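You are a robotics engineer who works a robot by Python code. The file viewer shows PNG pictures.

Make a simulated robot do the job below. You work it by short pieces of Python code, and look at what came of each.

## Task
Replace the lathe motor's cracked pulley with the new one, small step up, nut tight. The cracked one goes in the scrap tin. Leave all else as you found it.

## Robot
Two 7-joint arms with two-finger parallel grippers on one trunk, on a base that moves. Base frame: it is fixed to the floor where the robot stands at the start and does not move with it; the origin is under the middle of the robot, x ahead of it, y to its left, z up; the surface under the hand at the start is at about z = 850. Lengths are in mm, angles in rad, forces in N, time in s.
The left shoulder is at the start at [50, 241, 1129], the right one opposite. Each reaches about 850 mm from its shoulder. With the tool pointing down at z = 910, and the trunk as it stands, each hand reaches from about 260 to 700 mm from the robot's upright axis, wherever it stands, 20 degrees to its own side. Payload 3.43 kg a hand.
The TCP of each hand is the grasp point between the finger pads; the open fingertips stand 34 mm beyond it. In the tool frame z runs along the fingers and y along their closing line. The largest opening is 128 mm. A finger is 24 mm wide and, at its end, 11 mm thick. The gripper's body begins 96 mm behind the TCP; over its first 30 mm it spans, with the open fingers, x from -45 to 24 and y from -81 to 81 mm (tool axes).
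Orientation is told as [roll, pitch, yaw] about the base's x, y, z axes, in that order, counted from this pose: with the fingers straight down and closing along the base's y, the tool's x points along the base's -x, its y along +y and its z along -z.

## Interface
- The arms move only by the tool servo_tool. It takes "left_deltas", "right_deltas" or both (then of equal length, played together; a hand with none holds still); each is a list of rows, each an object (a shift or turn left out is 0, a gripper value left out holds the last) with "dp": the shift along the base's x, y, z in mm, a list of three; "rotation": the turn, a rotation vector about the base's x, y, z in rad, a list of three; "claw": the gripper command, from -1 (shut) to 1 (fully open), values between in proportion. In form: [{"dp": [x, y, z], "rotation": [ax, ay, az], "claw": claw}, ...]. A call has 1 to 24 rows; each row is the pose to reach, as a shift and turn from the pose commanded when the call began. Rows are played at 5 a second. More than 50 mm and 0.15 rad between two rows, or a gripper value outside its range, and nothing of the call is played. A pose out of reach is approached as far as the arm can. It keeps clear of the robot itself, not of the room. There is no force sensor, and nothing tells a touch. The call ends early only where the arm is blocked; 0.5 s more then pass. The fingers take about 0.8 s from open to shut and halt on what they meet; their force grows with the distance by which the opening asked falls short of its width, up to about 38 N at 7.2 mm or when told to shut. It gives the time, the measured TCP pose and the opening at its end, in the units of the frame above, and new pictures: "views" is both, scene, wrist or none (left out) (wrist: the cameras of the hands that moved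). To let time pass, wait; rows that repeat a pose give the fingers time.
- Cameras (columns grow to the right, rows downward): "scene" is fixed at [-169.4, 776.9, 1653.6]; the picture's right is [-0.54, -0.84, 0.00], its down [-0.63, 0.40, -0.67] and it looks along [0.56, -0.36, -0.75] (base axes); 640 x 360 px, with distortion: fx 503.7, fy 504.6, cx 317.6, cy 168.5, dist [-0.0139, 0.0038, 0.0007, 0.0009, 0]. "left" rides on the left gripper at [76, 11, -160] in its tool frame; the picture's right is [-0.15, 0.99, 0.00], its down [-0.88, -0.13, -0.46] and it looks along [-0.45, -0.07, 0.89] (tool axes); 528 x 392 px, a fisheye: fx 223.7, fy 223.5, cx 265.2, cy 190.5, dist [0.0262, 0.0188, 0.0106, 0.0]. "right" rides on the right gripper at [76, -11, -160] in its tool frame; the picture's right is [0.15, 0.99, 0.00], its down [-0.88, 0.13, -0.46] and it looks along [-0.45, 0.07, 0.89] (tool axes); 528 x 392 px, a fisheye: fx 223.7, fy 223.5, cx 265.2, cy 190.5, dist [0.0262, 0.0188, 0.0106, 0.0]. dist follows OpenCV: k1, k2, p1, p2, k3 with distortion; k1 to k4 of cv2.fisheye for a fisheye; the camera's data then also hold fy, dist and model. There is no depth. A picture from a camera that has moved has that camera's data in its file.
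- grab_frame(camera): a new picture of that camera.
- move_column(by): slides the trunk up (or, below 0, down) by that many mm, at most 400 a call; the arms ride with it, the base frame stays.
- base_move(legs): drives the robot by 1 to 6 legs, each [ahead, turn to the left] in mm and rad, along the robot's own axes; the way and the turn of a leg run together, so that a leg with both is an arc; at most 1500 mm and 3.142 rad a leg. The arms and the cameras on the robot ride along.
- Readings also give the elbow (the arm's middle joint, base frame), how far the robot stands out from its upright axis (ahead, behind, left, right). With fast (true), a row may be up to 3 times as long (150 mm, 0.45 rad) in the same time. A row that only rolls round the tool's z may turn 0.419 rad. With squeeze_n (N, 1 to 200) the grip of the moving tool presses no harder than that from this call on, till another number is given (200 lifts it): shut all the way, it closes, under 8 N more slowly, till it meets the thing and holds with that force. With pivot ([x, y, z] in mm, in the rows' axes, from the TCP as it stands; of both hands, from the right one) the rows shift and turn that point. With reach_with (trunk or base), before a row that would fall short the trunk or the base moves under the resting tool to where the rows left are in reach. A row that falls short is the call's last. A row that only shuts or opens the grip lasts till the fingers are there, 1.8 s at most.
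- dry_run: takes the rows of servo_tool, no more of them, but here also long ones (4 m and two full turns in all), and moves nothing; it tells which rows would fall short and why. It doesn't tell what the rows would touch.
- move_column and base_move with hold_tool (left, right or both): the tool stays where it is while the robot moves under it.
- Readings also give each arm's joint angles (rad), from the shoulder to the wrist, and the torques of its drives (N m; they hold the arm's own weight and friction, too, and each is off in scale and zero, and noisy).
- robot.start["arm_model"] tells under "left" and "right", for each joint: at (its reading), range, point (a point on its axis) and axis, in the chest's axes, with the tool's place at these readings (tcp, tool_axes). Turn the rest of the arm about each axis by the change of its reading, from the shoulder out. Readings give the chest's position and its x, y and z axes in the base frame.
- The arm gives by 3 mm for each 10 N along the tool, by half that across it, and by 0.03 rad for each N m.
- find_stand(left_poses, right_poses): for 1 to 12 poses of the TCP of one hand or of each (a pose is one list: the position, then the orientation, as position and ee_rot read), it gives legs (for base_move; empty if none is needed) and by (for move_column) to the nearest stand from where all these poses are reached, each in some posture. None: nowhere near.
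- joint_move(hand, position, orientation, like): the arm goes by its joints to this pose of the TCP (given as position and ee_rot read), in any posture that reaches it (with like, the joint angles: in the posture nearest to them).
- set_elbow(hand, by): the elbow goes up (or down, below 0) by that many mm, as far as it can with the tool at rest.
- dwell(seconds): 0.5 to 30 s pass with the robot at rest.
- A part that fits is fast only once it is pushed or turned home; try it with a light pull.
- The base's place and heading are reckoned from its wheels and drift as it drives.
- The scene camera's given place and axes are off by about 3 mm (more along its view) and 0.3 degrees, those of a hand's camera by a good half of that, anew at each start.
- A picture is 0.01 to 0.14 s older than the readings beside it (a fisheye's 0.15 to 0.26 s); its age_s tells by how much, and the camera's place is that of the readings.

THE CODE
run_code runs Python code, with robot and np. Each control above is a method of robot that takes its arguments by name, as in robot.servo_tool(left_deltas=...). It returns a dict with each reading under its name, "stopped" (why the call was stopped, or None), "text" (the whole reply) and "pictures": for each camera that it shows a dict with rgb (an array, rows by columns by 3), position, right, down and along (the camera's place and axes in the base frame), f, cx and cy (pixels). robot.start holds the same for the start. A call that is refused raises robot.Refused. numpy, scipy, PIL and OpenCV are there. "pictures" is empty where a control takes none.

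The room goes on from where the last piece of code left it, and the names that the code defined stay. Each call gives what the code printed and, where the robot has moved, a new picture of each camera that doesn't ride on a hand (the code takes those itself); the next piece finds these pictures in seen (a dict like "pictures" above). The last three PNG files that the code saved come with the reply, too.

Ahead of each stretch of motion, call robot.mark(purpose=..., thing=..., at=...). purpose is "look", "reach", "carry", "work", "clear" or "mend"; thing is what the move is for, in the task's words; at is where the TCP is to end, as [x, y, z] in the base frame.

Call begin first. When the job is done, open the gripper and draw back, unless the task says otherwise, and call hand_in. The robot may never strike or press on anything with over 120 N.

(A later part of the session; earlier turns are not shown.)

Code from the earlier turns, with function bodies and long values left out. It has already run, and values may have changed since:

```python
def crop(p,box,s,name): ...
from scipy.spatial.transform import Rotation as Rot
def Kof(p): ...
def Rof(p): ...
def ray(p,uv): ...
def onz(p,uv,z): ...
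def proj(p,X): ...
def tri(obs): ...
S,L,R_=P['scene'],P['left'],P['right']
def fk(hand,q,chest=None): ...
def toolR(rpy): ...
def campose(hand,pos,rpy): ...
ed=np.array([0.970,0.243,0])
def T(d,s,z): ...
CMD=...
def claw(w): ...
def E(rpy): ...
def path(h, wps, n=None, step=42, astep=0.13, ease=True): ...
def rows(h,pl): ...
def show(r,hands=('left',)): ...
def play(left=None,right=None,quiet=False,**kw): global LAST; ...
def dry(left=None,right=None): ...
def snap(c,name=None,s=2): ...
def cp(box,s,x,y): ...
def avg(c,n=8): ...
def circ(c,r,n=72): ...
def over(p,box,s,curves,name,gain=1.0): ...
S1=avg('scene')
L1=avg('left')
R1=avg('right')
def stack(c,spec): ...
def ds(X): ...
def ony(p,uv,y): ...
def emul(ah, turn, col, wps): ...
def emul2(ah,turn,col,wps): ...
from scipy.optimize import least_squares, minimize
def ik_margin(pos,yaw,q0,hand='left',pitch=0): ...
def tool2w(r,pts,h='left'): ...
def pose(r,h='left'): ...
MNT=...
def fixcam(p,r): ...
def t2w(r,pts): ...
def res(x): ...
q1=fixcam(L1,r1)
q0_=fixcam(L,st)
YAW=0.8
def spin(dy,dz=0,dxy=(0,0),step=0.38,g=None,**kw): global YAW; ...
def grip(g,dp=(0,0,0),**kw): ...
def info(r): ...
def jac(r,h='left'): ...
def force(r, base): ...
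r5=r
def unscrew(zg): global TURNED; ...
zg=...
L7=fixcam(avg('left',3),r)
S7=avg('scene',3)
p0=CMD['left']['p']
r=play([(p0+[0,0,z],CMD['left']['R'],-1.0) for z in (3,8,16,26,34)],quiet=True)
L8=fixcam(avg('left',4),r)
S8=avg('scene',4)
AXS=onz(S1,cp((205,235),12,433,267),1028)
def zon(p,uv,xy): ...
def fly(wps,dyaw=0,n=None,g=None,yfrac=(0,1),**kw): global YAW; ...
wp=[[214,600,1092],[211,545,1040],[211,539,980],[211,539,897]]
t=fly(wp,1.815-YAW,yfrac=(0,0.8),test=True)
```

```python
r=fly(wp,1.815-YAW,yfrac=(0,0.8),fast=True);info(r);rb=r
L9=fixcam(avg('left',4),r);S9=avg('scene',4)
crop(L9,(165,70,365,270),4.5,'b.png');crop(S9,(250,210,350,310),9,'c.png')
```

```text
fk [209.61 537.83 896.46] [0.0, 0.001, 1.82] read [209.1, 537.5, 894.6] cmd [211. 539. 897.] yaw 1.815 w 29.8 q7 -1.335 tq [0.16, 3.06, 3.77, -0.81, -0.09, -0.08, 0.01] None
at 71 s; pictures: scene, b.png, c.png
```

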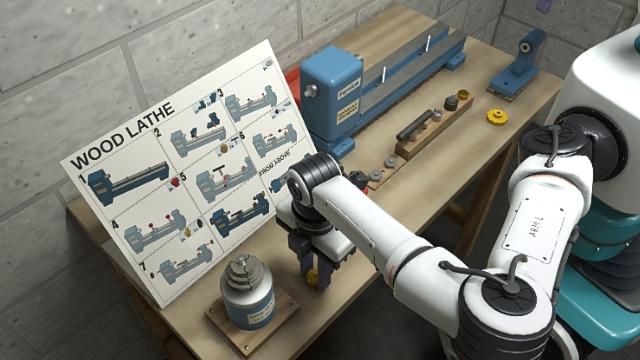

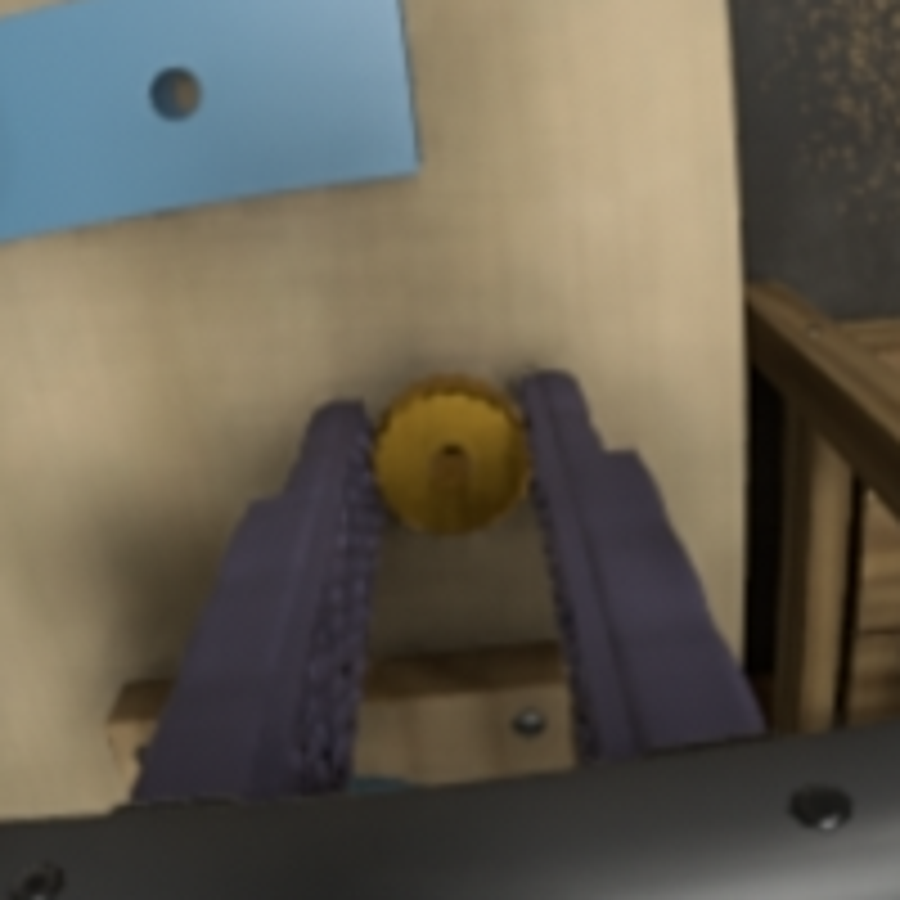

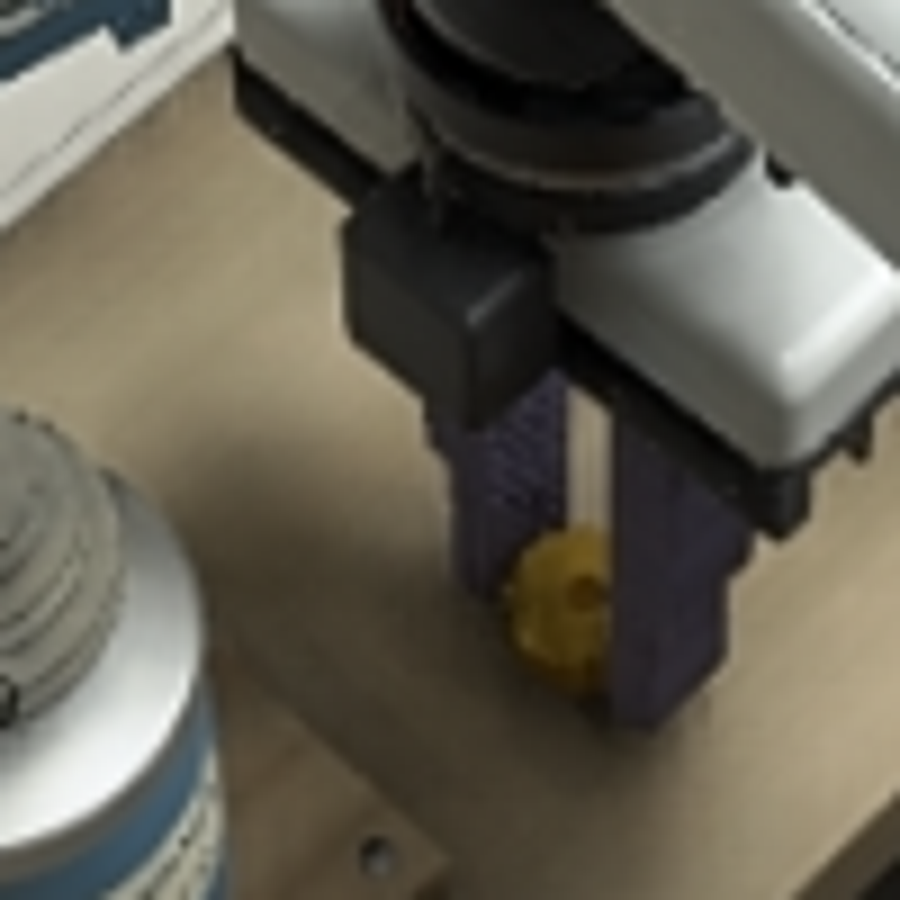

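```python
def lin(dp,n=3,g=None,**kw):
    g=CMD['left']['g'] if g is None else g
    u=np.sin(np.linspace(0,np.pi/2,n+1)[1:])
    r=robot.servo_tool(left_deltas=[{'dp':[float(v*x) for v in dp],'claw':float(g)} for x in u],**kw)
    CMD['left']['p']=CMD['left']['p']+np.array(dp,float);CMD['left']['g']=float(g)
    if r['stopped']: print('STOPPED',r['text'])
    return r
r=lin([0,0,-8.5]);info(r);print(force(r,rb))
```

```text
fk [209.9  538.32 890.23] [-0.001, -0.001, 1.812] read [208.7, 538.1, 890.2] cmd [211.  539.  888.5] yaw 1.815 w 29.8 q7 -1.34 tq [-0.89, 1.77, 2.91, -1.32, -0.68, -0.84, -0.02] None
[ 2.87  2.29 -7.48]
at 72 s; pictures: scene
```

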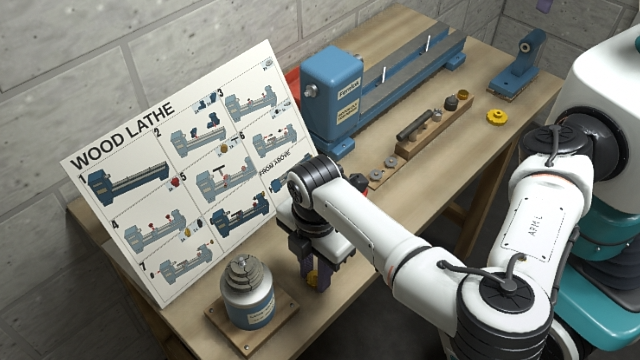

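```python
robot.mark(purpose='clear',thing='nut',at=[210,538,960])
r=grip(claw(48),dp=(0,0,1.5));info(r);NUTCMD=CMD['left']['p'].copy();r_nutdown=r
L10=fixcam(avg('left',3),r)
robot.mark(purpose='reach',thing='cracked pulley',at=[216,660,1012])
wp=[[211,539,950],[211,545,1030],[213,590,1078],[216.5,648,1078],[217.3,658.4,1055],[217.3,658.4,1013.5]]
t=fly(wp,0,g=claw(80),test=True);print(t)
if 'every row' in t:
    r=fly(wp,0,g=claw(80));info(r);rc=r
    L11=fixcam(avg('left',4),r);S11=avg('scene',4)
    A=np.array([216.1,660.2,0]);spec=[(4,1023),(17.5,1009.5),(23.5,997.5),(29.5,985.5),(29.5,973.5),(42,961)]
    over(L11,(195,130,335,270),7,stack(A,spec)+[t2w(r,[[0,0,pose(r)[0][2]-1009.5]])],'b.png');crop(S11,(195,220,335,320),8,'c.png')
```

```text
fk [210.33 538.38 887.27] [-0.001, 0.001, 1.812] read [208.7, 538.4, 887.4] cmd [211. 539. 890.] yaw 1.815 w 47.7 q7 -1.344 tq [0.44, 3.09, 3.93, -0.67, -0.01, -0.06, 0.02] None
every row is in reach
fk [ 218.5   658.25 1011.85] [-0.004, -0.002, 1.813] read [218.0, 659.6, 1012.5] cmd [ 217.3  658.4 1013.5] yaw 1.815 w 80.0 q7 -1.761 tq [1.18, 6.11, 3.98, -2.56, 0.03, -0.02, -0.02] None
at 75 s; pictures: scene, b.png, c.png
```

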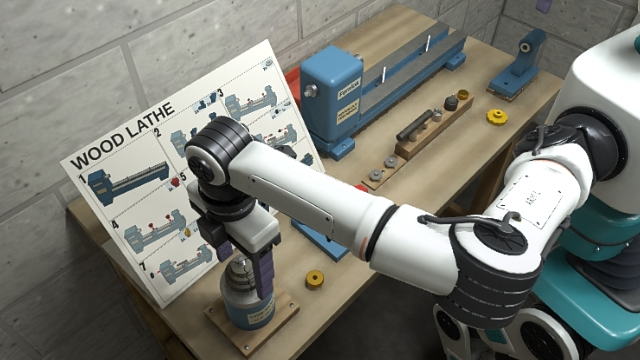

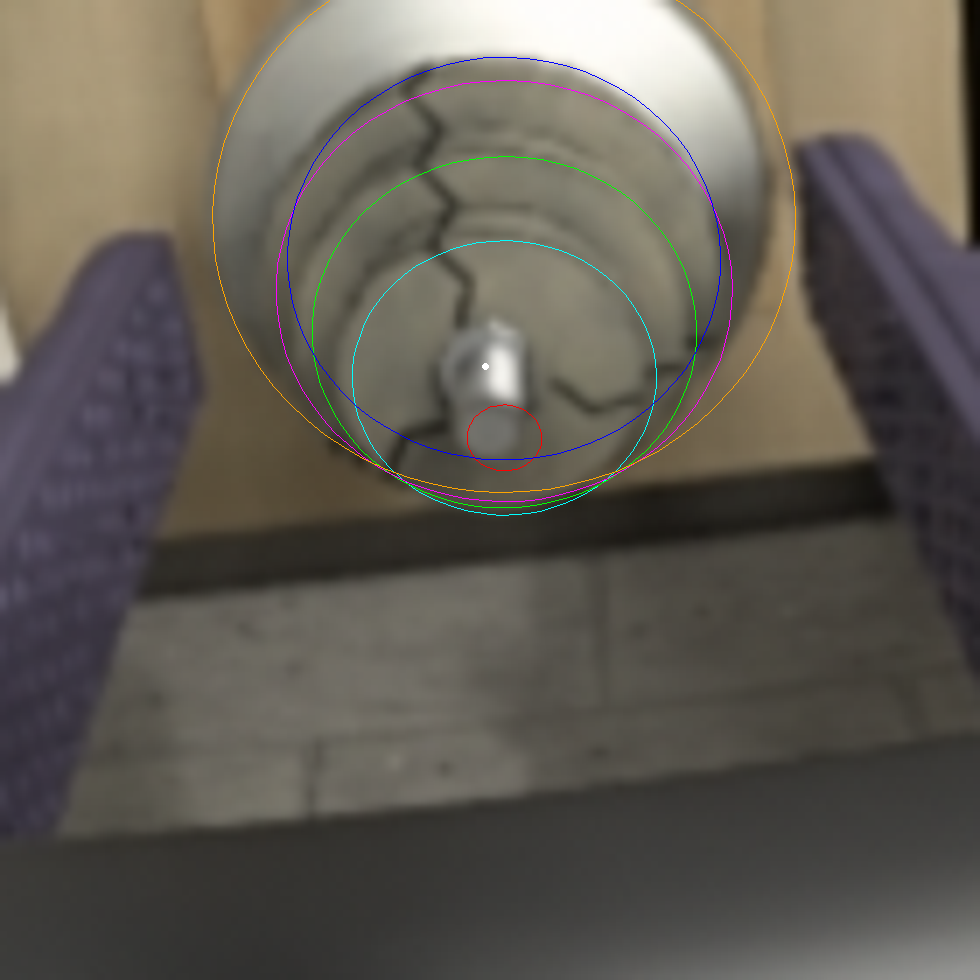

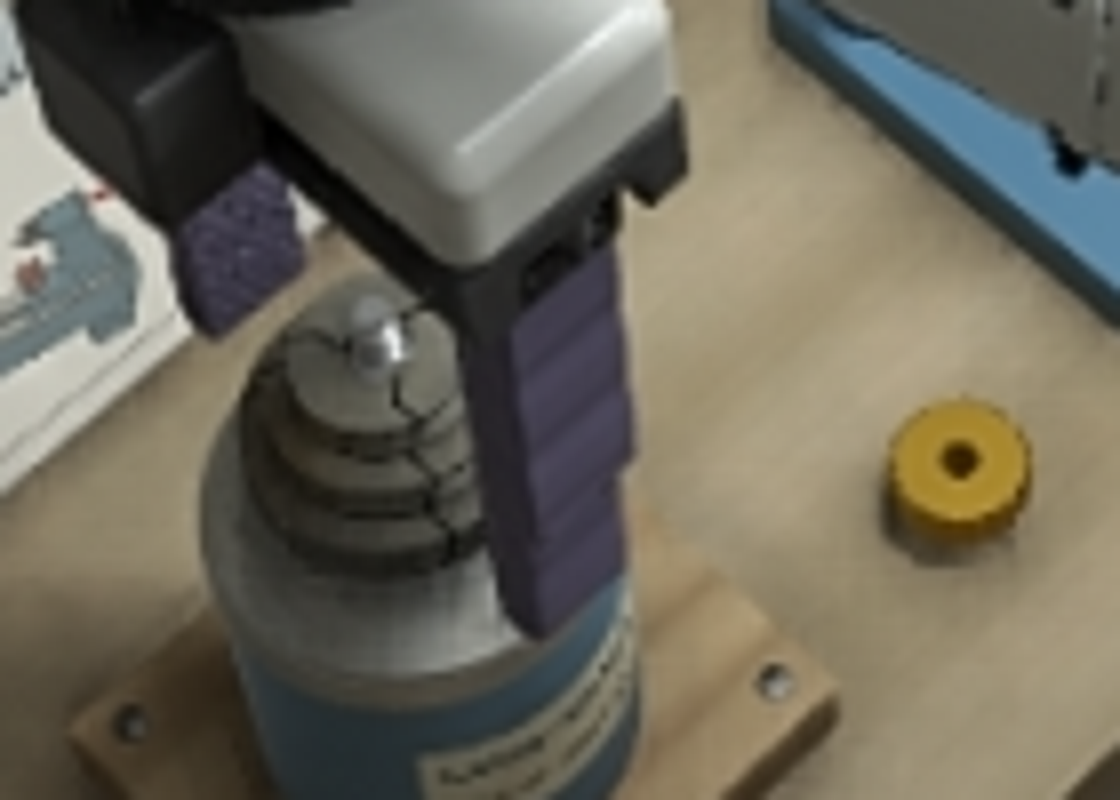

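```python
crop(L11,(245,165,285,205),20,'a.png')
robot.mark(purpose='work',thing='cracked pulley: pull off the shaft',at=[216,660,1085])
r=grip(-1);info(r);print(force(r,rc))
L12=fixcam(avg('left',4),r);r12=r
r=lin([0,0,7],n=3);info(r);print(force(r,rc))
L13=fixcam(avg('left',4),r)
crop(L12,(205,110,325,230),7,'b.png');crop(L13,(205,110,325,230),7,'c.png')
```

```text
fk [ 218.5   658.17 1011.92] [-0.004, -0.002, 1.811] read [218.1, 659.5, 1012.4] cmd [ 217.3  658.4 1013.5] yaw 1.815 w 54.8 q7 -1.763 tq [1.15, 6.39, 3.93, -2.26, 0.0, 0.03, 0.0] None
[-0.23 -0.04 -0.02]
fk [ 217.95  658.31 1018.57] [-0.005, -0.002, 1.812] read [215.9, 658.1, 1019.4] cmd [ 217.3  658.4 1020.5] yaw 1.815 w 54.8 q7 -1.766 tq [1.76, 7.64, 3.81, -2.84, -0.57, 0.69, 0.03] None
[-3.3   0.8   2.14]
at 78 s; pictures: scene, a.png, b.png, c.png
```

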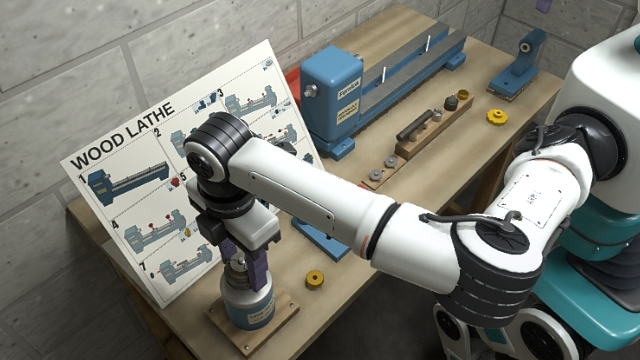

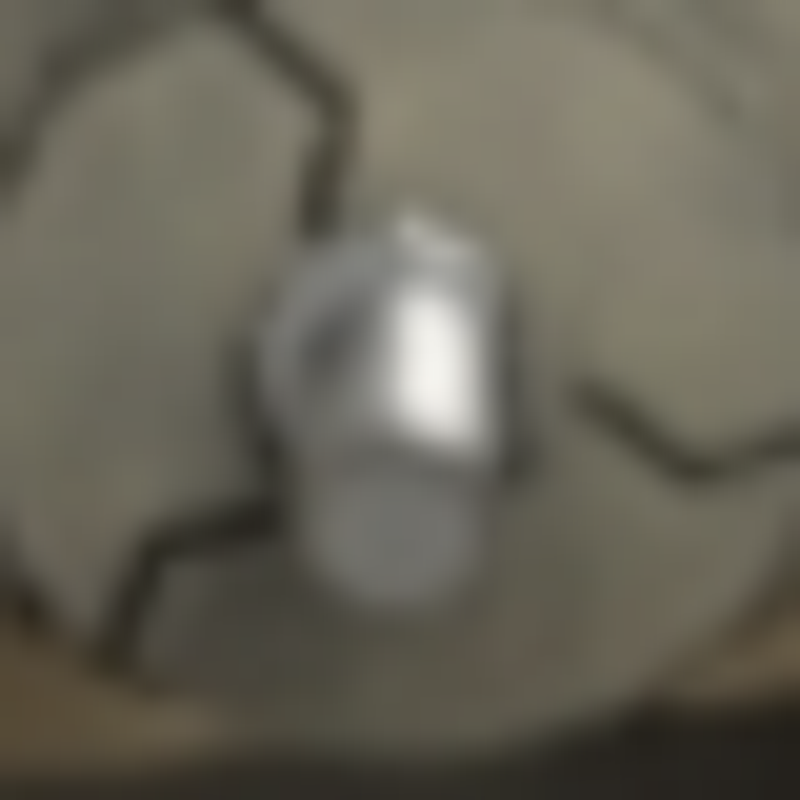

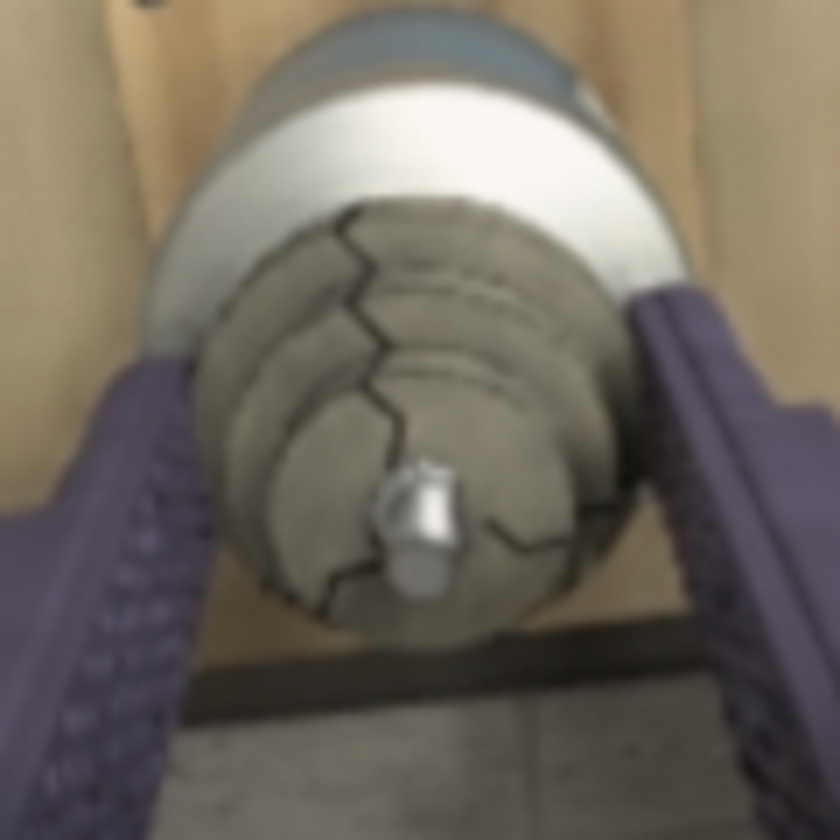

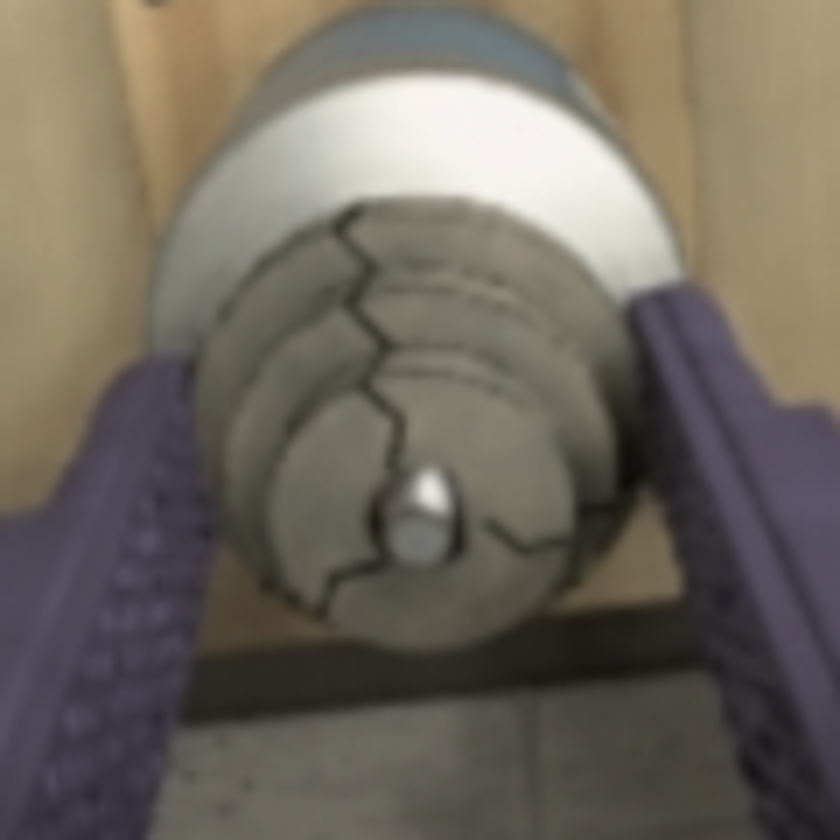

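```python
p0=CMD['left']['p']
r=play([(p0+[0.4,0,z],CMD['left']['R'],-1.0) for z in (5,14,25,36,46,55,62,65)],quiet=True);info(r);print(force(r,rc));r14=r
L14=fixcam(avg('left',10),r);S14=avg('scene',10)
crop(L14,(205,100,325,220),8,'a.png');crop(L14,(250,168,280,198),28,'b.png');crop(S14,(205,215,295,305),11,'c.png')
```

```text
fk [ 215.13  657.14 1084.45] [-0.003, -0.001, 1.81] read [215.9, 656.8, 1084.8] cmd [ 217.7  658.4 1085.5] yaw 1.815 w 54.8 q7 -1.796 tq [2.1, 7.63, 4.07, -2.15, -0.02, -0.08, 0.05] None
[-0.02  0.2   1.54]
at 80 s; pictures: scene, a.png, b.png, c.png
```

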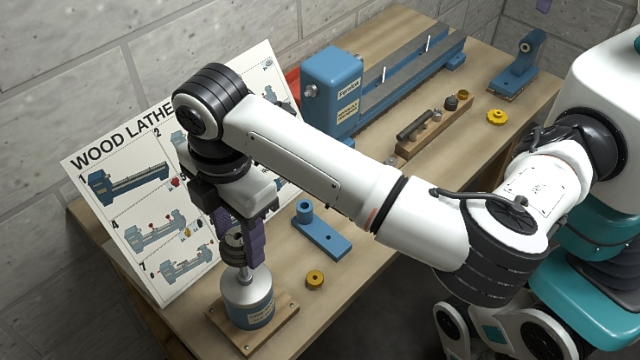

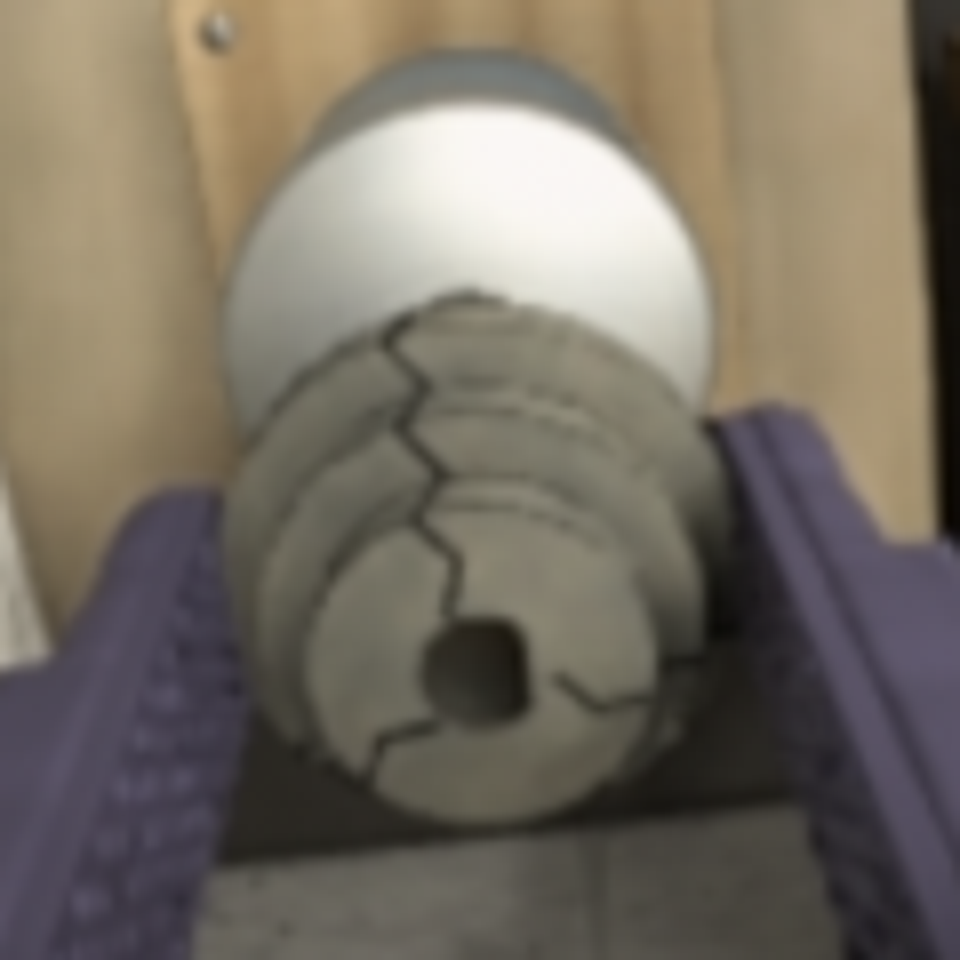

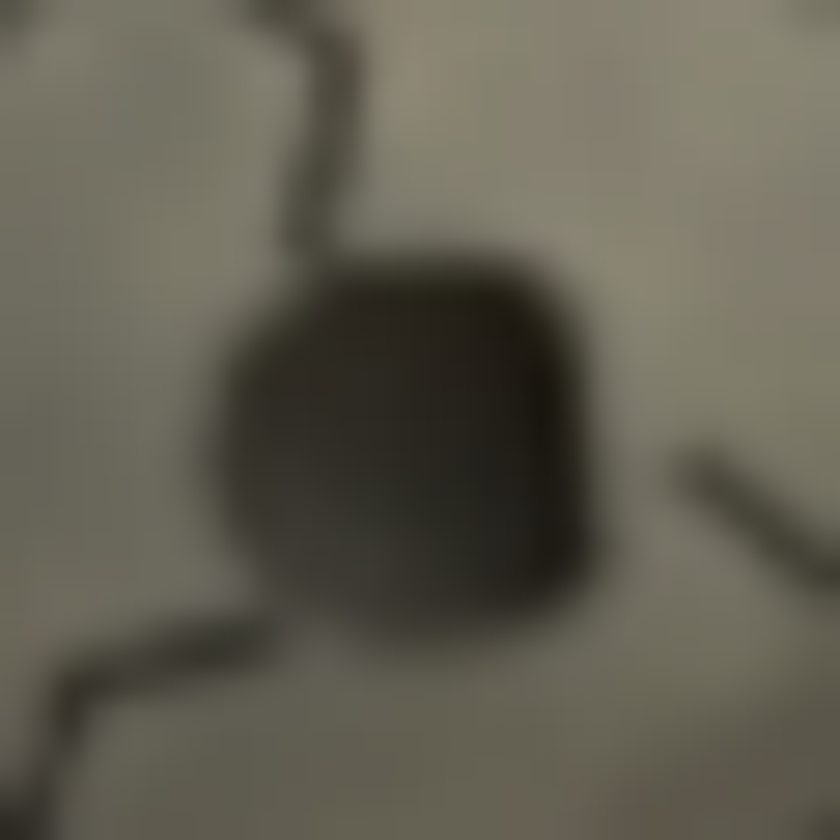

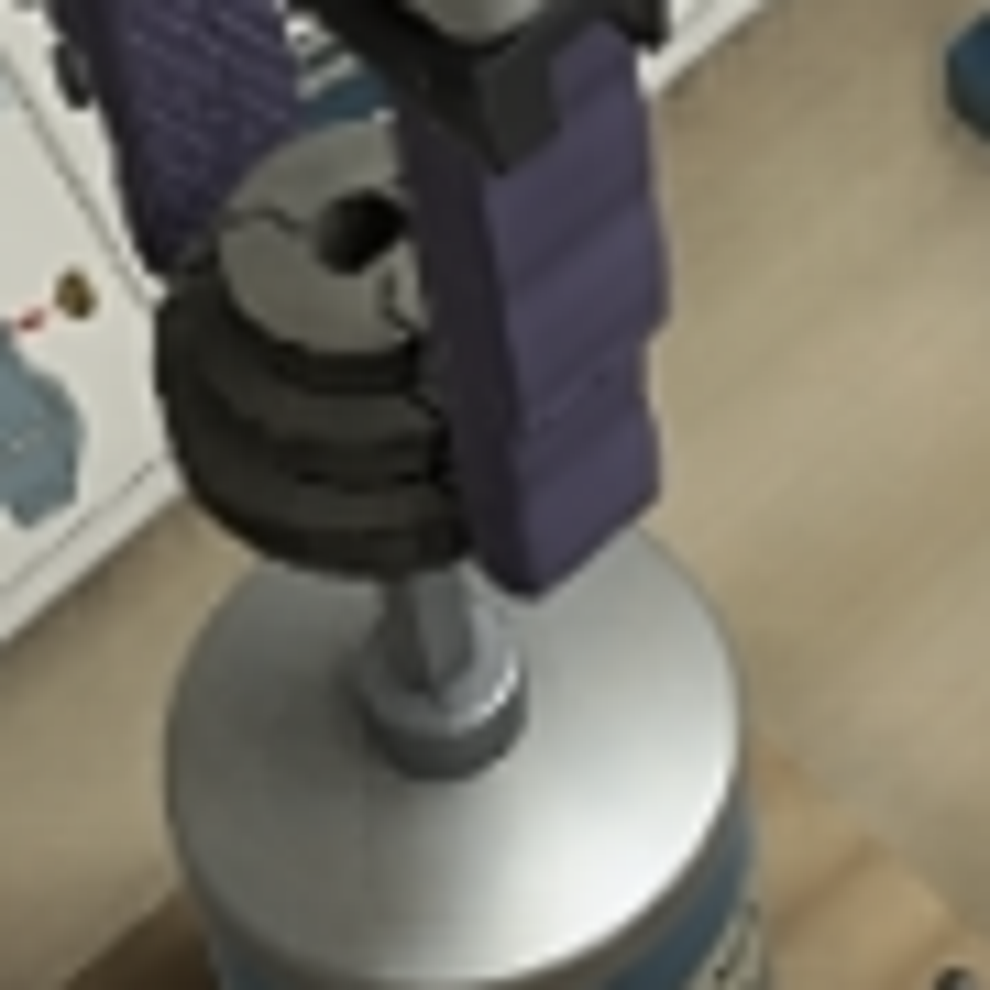

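```python
from scipy.ndimage import gaussian_filter, map_coordinates
def toolcam():
    q=dict(L1);q['position']=MNT['t'].copy();M=MNT['R'];q['right'],q['down'],q['along']=M[:,0],M[:,1],M[:,2];return q
TC=toolcam()
def gray(p): return (p['rgb'].astype(float)/255).mean(2)
def fitD(p,cam,z,c0,a0s=None,rad=11,R=None,F=None,ss=4,verbose=True,mask=None):
    u0=proj(cam,[c0[0],c0[1],z]);sc=np.linalg.norm(proj(cam,[c0[0]+1,c0[1],z])-u0);sc=max(sc,np.linalg.norm(proj(cam,[c0[0],c0[1]+1,z])-u0))
    h=int(rad*sc)+4;x0,y0=int(u0[0])-h,int(u0[1])-h;n=2*h+1
    g=gray(p)[y0:y0+n,x0:x0+n]
    xs=(np.arange(n*ss)+.5)/ss-.5;U,V=np.meshgrid(xs+x0,xs+y0)
    W=onz(cam,np.c_[U.ravel(),V.ravel()],z)[:,:2].reshape(n*ss,n*ss,2)
    Wc=W.reshape(n,ss,n,ss,2).mean((1,3));m=np.linalg.norm(Wc-np.array(c0[:2]),axis=2)<rad
    if mask is not None: m&=mask(Wc)
    def model(x):
        d=W-x[:2];sd=np.maximum(np.linalg.norm(d,axis=2)-x[3],d@np.array([np.cos(x[2]),np.sin(x[2])])-x[4])
        a=1/(1+np.exp(np.clip(sd*sc*ss*1.5,-40,40)));a=gaussian_filter(a,abs(x[5])*ss).reshape(n,ss,n,ss).mean((1,3))
        e=(Wc-x[:2])/10;B=np.stack([a,a*e[...,0],a*e[...,1],1-a,(1-a)*e[...,0],(1-a)*e[...,1]],-1)
        co=np.linalg.lstsq(B[m],g[m],rcond=None)[0];return B@co
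    def rs(x): return np.r_[(model(x)-g)[m],0 if R is None else (x[3]-R)*3,0 if F is None else (x[4]-F)*3]
    out=[]
    for a0 in (np.arange(0,6.28,0.785) if a0s is None else a0s):
        s=least_squares(rs,[c0[0],c0[1],a0,R or 6,F or 4.4,0.6],x_scale=[1,1,.3,1,1,.3],diff_step=None);out.append((s.cost,s.x))
    out.sort(key=lambda t:t[0])
    if verbose:
        for c,x in out[:4]: print('cost %.4f'%c,np.round(x,3).tolist())
    return out[0][1]
def Dcurve(x,z):
    a=np.linspace(0,2*np.pi,100);d=np.c_[np.cos(a),np.sin(a)]*x[3];nn=np.array([np.cos(x[2]),np.sin(x[2])]);k=np.maximum(d@nn-x[4],0);d=d-k[:,None]*nn
    return np.c_[d+x[:2],np.full(100,z)]
Dold=fitD(L14,TC,2.4,(0,0),a0s=[1.2,1.57,1.9],rad=9)
q=dict(TC);q['rgb']=L14['rgb']
over(q,(238,160,292,210),17,[Dcurve(Dold,2.4),circ([Dold[0],Dold[1],2.4],17.5),np.array([[0,0,2.4]])],'b.png',1.3)
nw=toolR([0,0,1.815])@np.array([np.cos(Dold[2]),np.sin(Dold[2]),0]);print('flat normal world angle',np.arctan2(nw[1],nw[0]))
Dnew0=fitD(R1,R1,886,onz(R1,cp((277,105),22,460,585),886),rad=14,R=Dold[3],F=Dold[4])
```

```text
cost 0.2001 [-1.895, 0.307, 1.571, 6.408, 4.896, 0.683]
cost 0.2001 [-1.895, 0.307, 1.571, 6.408, 4.896, 0.683]
cost 0.2001 [-1.895, 0.307, 1.571, 6.408, 4.896, 0.683]
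flat normal world angle -2.897349355980161
cost 0.0142 [703.477, 123.348, 1.307, 6.407, 4.895, 0.393]
cost 0.0142 [703.477, 123.348, 1.307, 6.407, 4.895, 0.393]
cost 0.0142 [703.477, 123.348, 1.307, 6.407, 4.895, 0.393]
cost 0.0142 [703.477, 123.348, 1.307, 6.407, 4.895, 0.393]
at 80 s; pictures: b.png
```

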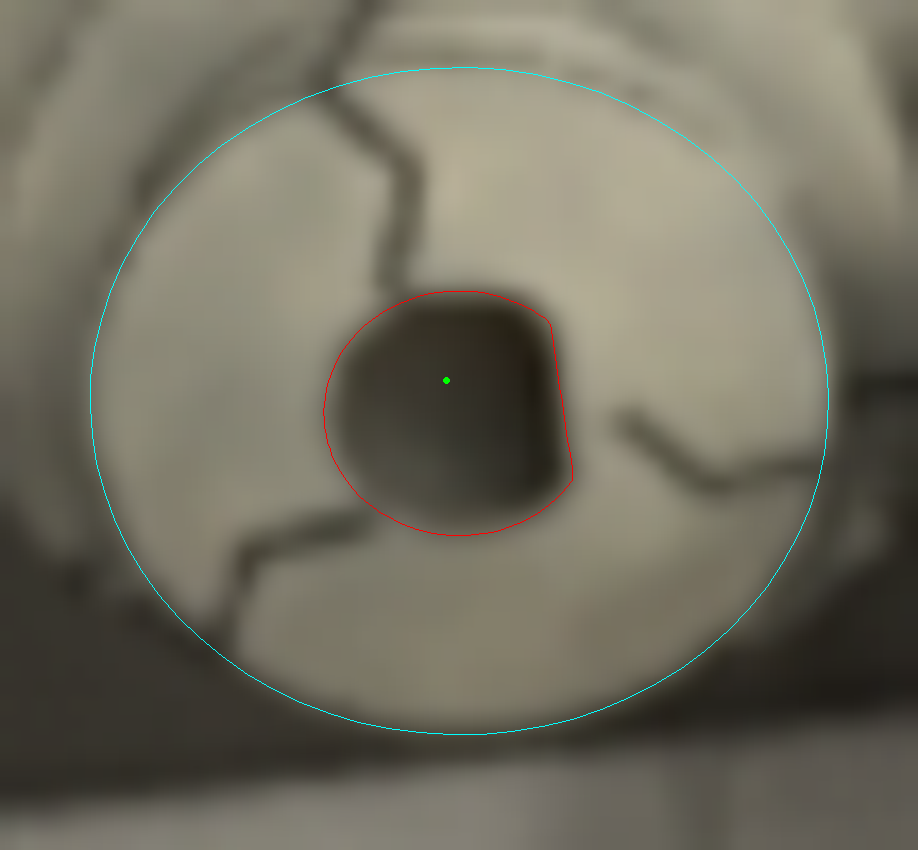

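```python
Rb=Rot.from_euler('z',-0.6)
W=lambda p: Rb.apply(p)
mid=np.array([345,415,1135.]);print('after turn',W(mid),ds(W(mid)))
route=[(W([240,600,1125]),[0,0,1.6-0.6]),(W(mid),[0,0,1.0-0.6]),(T(640,60,1120),[0,0,0.3]),(T(713,92,1040),[0,0,0.245]),(T(713,92,890),[0,0,0.245]),(T(713,92,990),[0,0,0.245]),(T(712,-50,990),[0,0,-0.26]),(T(712,-50,885),[0,0,-0.26]),(T(705,-50,1000),[0,0,-0.26]),(T(520,20,1100),[0,0,0.2]),(W(mid),[0,0,0.4]),(W([217,658,1110]),[0,0,1.215])]
print(emul(0,-0.6,0,route))
```

```text
after turn [ 519.07  147.71 1135.  ] [ 539.39   17.15 1135.  ]
every row is in reach
at 80 s; pictures: scene
```

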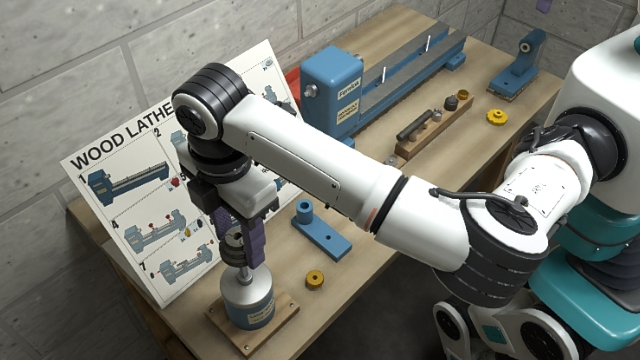

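```python
robot.mark(purpose='carry',thing='cracked pulley to the scrap tin',at=[669,262,890])
r=fly([[225,640,1110],[275,540,1132],mid],dyaw=1.0-YAW);info(r);ra=r
def ride(turn):
    global YAW
    r=robot.base_move(legs=[[0,turn]])
    Rz=Rot.from_euler('z',turn)
    for h in CMD: CMD[h]['p']=Rz.apply(CMD[h]['p']);CMD[h]['R']=Rz*CMD[h]['R']
    YAW+=turn
    print(r['stopped'],r['robot x, y, heading'],r['chest position'],r['chest axes'])
    return r
if not r['stopped']:
    r=ride(-0.6);info(r);print(r['left_elbow'],r['left_joint angles'])
    L15=fixcam(avg('left',4),r);crop(L15,(0,0,528,392),2,'l.png')
```

```text
fk [ 342.76  414.5  1134.73] [0.001, 0.001, 0.999] read [343.2, 414.5, 1134.7] cmd [ 345.  415. 1135.] yaw 1.000 w 54.8 q7 -1.894 tq [6.78, 5.46, 2.96, -4.42, -0.05, -0.02, -0.01] None
None [-2.9, 2.5, -0.577] [-0.4, -0.3, 1128.6] [[0.8379, -0.5459, 0.0], [0.5459, 0.8379, -0.0004], [0.0002, 0.0003, 1.0]]
fk [ 514.19  160.12 1133.43] [0.002, 0.002, 0.423] read [515.4, 160.0, 1134.2] cmd [ 519.07  147.71 1135.  ] yaw 0.400 w 54.8 q7 -1.892 tq [6.47, 5.52, 3.37, -4.5, 0.08, 0.02, -0.02] None
[302.2, 371.0, 1335.1] [0.089, 2.279, 0.155, 1.766, -0.826, 1.648, -1.892]
at 84 s; pictures: scene, l.png
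```

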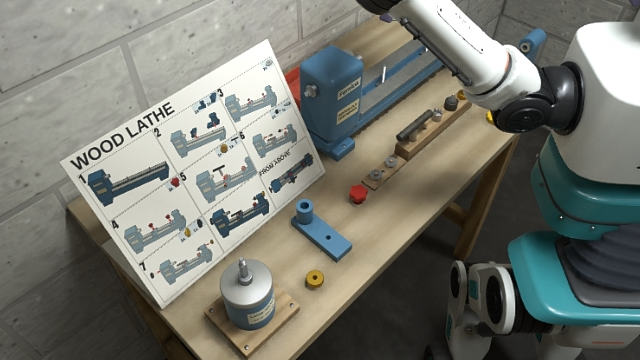

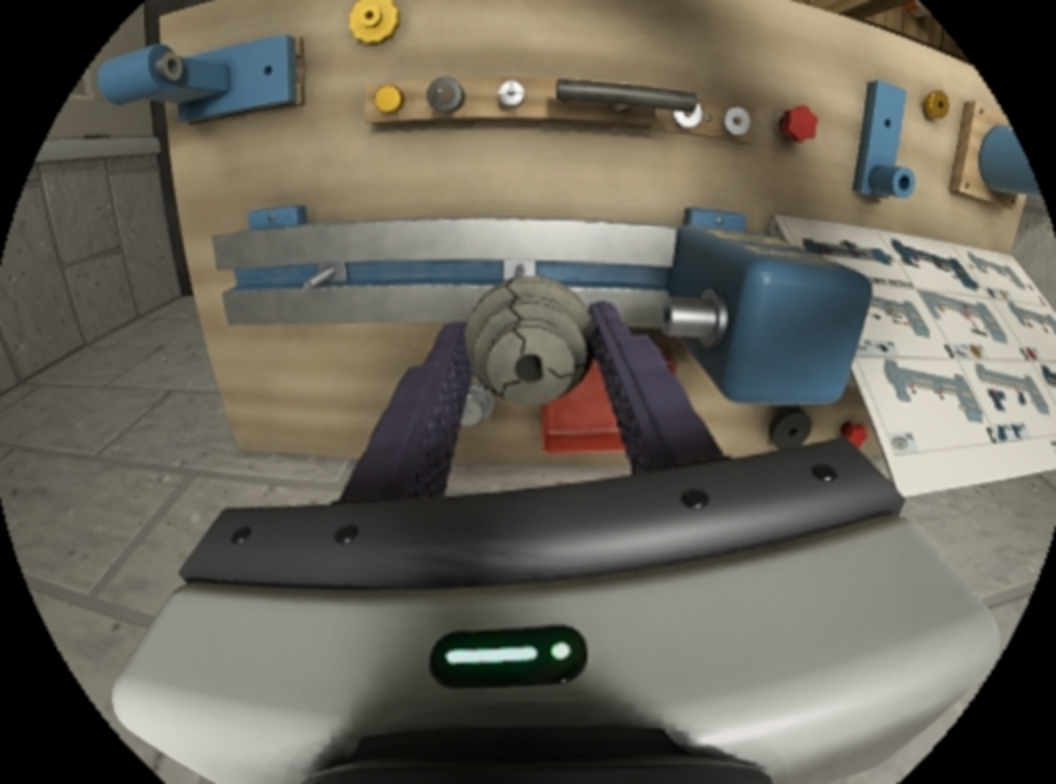

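```python
def fixcmd(r,asked,before):
    global YAW
    C=np.array(r['chest axes']);h=np.arctan2(C[0][1],C[0][0]);e=h-before-asked
    Rz=Rot.from_euler('z',e)
    for k in CMD: CMD[k]['p']=Rz.apply(CMD[k]['p']);CMD[k]['R']=Rz*CMD[k]['R']
    YAW+=e;return h
HEAD=fixcmd(r,-0.6,0);print(HEAD,CMD['left']['p'],YAW)
r15=r
for n,uv,X in [('knob',(799,124),[316.8,366.6,873.4]),('washer',(737,121),[341.2,303.3,866.7]),('nut',(937,104),[210,538.3,868]),('post',(903,182),[320.5,489.9,918.9])]:
    print(n,onz(L15,cp((0,0),2,*uv),X[2]),X)
print('tin corner',ds(onz(L15,cp((0,0),2,544,450),882)))
print('head corner',ds(onz(L15,cp((0,0),2,728,402),1060)),ds(onz(L15,cp((0,0),2,842,402),1060)),'nose',ds(onz(L15,cp((0,0),2,666,316),1026)))
S15=avg('scene',12)
crop(S15,(215,245,275,305),16,'a.png')
over(S15,(215,245,275,305),16,stack(AXS,[(3,1023),(4,1016),(6,1009.5),(6,973.5),(11,973.5),(11,963),(40,963)]),'b.png')
```

```text
-0.577435807834528 [ 515.6   159.39 1135.  ] 0.42256419216547203
knob [306.77 372.33 873.4 ] [316.8, 366.6, 873.4]
washer [330.86 311.89 866.7 ] [341.2, 303.3, 866.7]
nut [197.93 536.09 868.  ] [210, 538.3, 868]
post [316.44 481.47 918.9 ] [320.5, 489.9, 918.9]
tin corner [758.04  52.59 882.  ]
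head corner [ 592.16  158.87 1060.  ] [ 590.85  252.46 1060.  ] nose [ 548.49  118.76 1026.  ]
at 84 s; pictures: a.png, b.png
```

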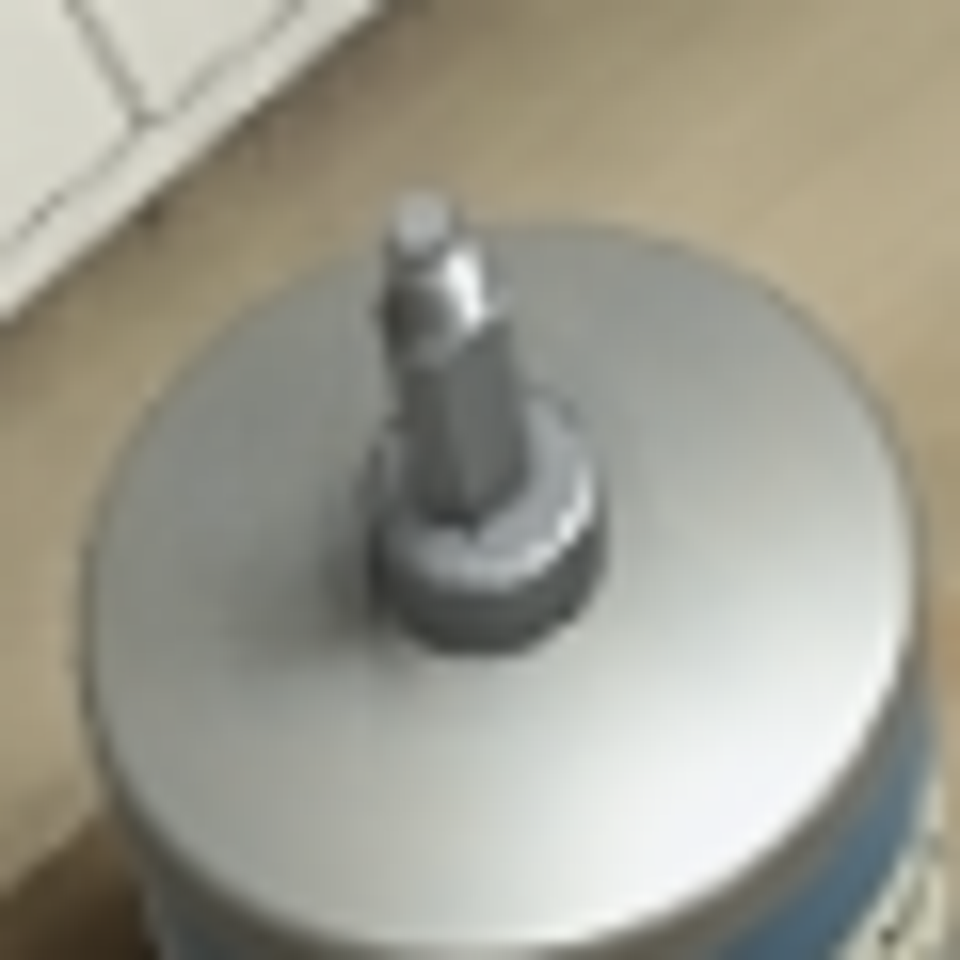

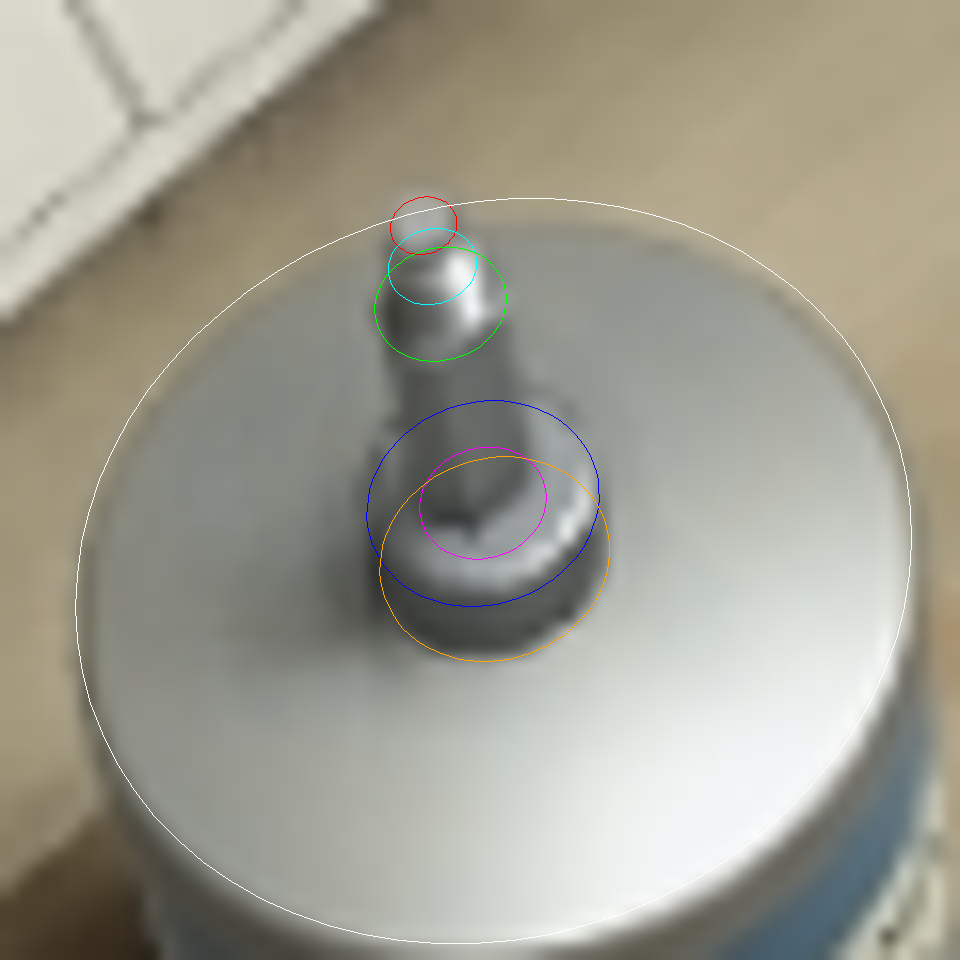

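```python
wp=[T(640,65,1118),T(700,110,1060),T(705,118,985)]
t=fly(wp,0.268-YAW,test=True);print(t)
if 'every row' in t:
    r=fly(wp,0.268-YAW);info(r);print(r['left_elbow'],r['left_joint angles']);rb=r
    L16=fixcam(avg('left',4),r)
    rim=np.array([T(652,50,882),T(652,190,882),T(759,190,882),T(759,50,882),T(652,50,882)])
    over(L16,(0,0,528,392),2,[rim,circ(T(705,118,852),29)],'l.png')
```

```text
every row is in reach
fk [654.9  287.1  983.05] [0.002, 0.002, 0.273] read [655.5, 287.6, 983.5] cmd [655.18 285.77 985.  ] yaw 0.268 w 54.8 q7 -2.48 tq [8.98, 8.76, 3.89, -2.93, 0.04, 0.1, -0.02] None
[372.4, 382.1, 1244.0] [-0.267, 1.981, 0.066, 1.337, -1.133, 1.463, -2.48]
at 87 s; pictures: scene, l.png
```

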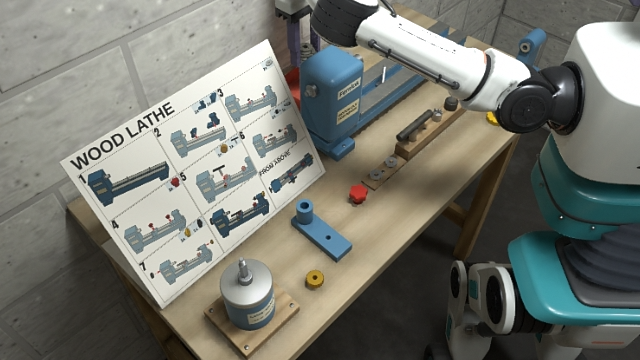

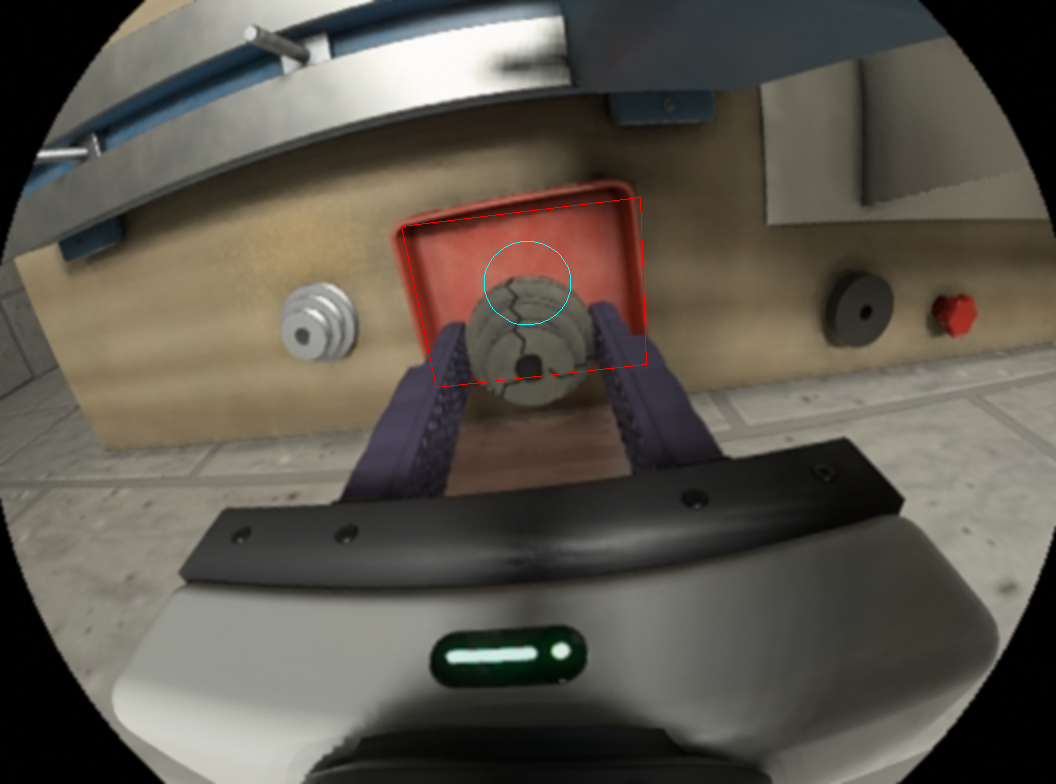

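```python
for uv in [(572,85),(560,10)]:
    d=ray(L16,cp((0,0),2,*uv));o=L16['position'];t=(597-o@ed)/(d@ed);print('head edge',ds(o+d*t))
print('cam',ds(L16['position']))
print('rim',[ds(onz(L16,cp((0,0),2,*uv),882)) for uv in [(394,228),(628,181),(428,362)]])
L16=fixcam(avg('left',10),rb)
c0=onz(L16,cp((0,0),2,302,336),884);print(c0)
Dn=fitD(L16,L16,884,c0,rad=12,a0s=[0,1.3,2.6,4,5.2])
over(L16,(130,130,190,190),14,[Dcurve(Dn,884),circ([Dn[0],Dn[1],884],17.5),circ([Dn[0],Dn[1],850],29)],'a.png')
r=fly([T(709,114,940),T(709,114,893)],n=5);info(r);rb=r;print(r['left_elbow'])
r=lin([0,0,-5],n=2);info(r);print(force(r,rb))
L17=fixcam(avg('left',4),r);crop(L17,(0,0,528,392),2,'l.png')
```

```text
head edge [597.   149.88 951.2 ]
head edge [ 597.    139.25 1045.19]
cam [ 630.61  129.3  1143.22]
rim [array([651.73,  45.33, 882.  ]), array([641.94, 183.45, 882.  ]), array([740.17,  48.5 , 882.  ])]
[696.15 138.44 884.  ]
cost 0.0025 [696.665, 139.28, 1.374, 6.137, 4.539, 0.6]
cost 0.0240 [696.564, 138.891, 4.89, 5.923, 5.424, 0.65]
cost 0.0244 [696.479, 138.867, 4.035, 5.916, 5.495, 0.646]
cost 0.0254 [696.519, 138.957, -10014.164, 5.881, 7.505, 0.647]
fk [660.11 284.28 891.67] [0.001, 0.0, 0.274] read [660.8, 284.8, 891.5] cmd [660.03 282.87 893.  ] yaw 0.268 w 54.8 q7 -2.463 tq [9.36, 7.75, 3.89, -2.59, -0.03, 0.18, -0.03] None
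[388.0, 381.2, 1216.5]
fk [658.95 283.13 888.27] [-0.0, 0.002, 0.273] read [660.3, 283.1, 888.6] cmd [660.03 282.87 888.  ] yaw 0.268 w 54.8 q7 -2.461 tq [7.55, 7.42, 3.75, -2.95, 0.08, -0.03, -0.03] None
[ 0.86 -0.07 -2.43]
at 89 s; pictures: scene, a.png, l.png
```

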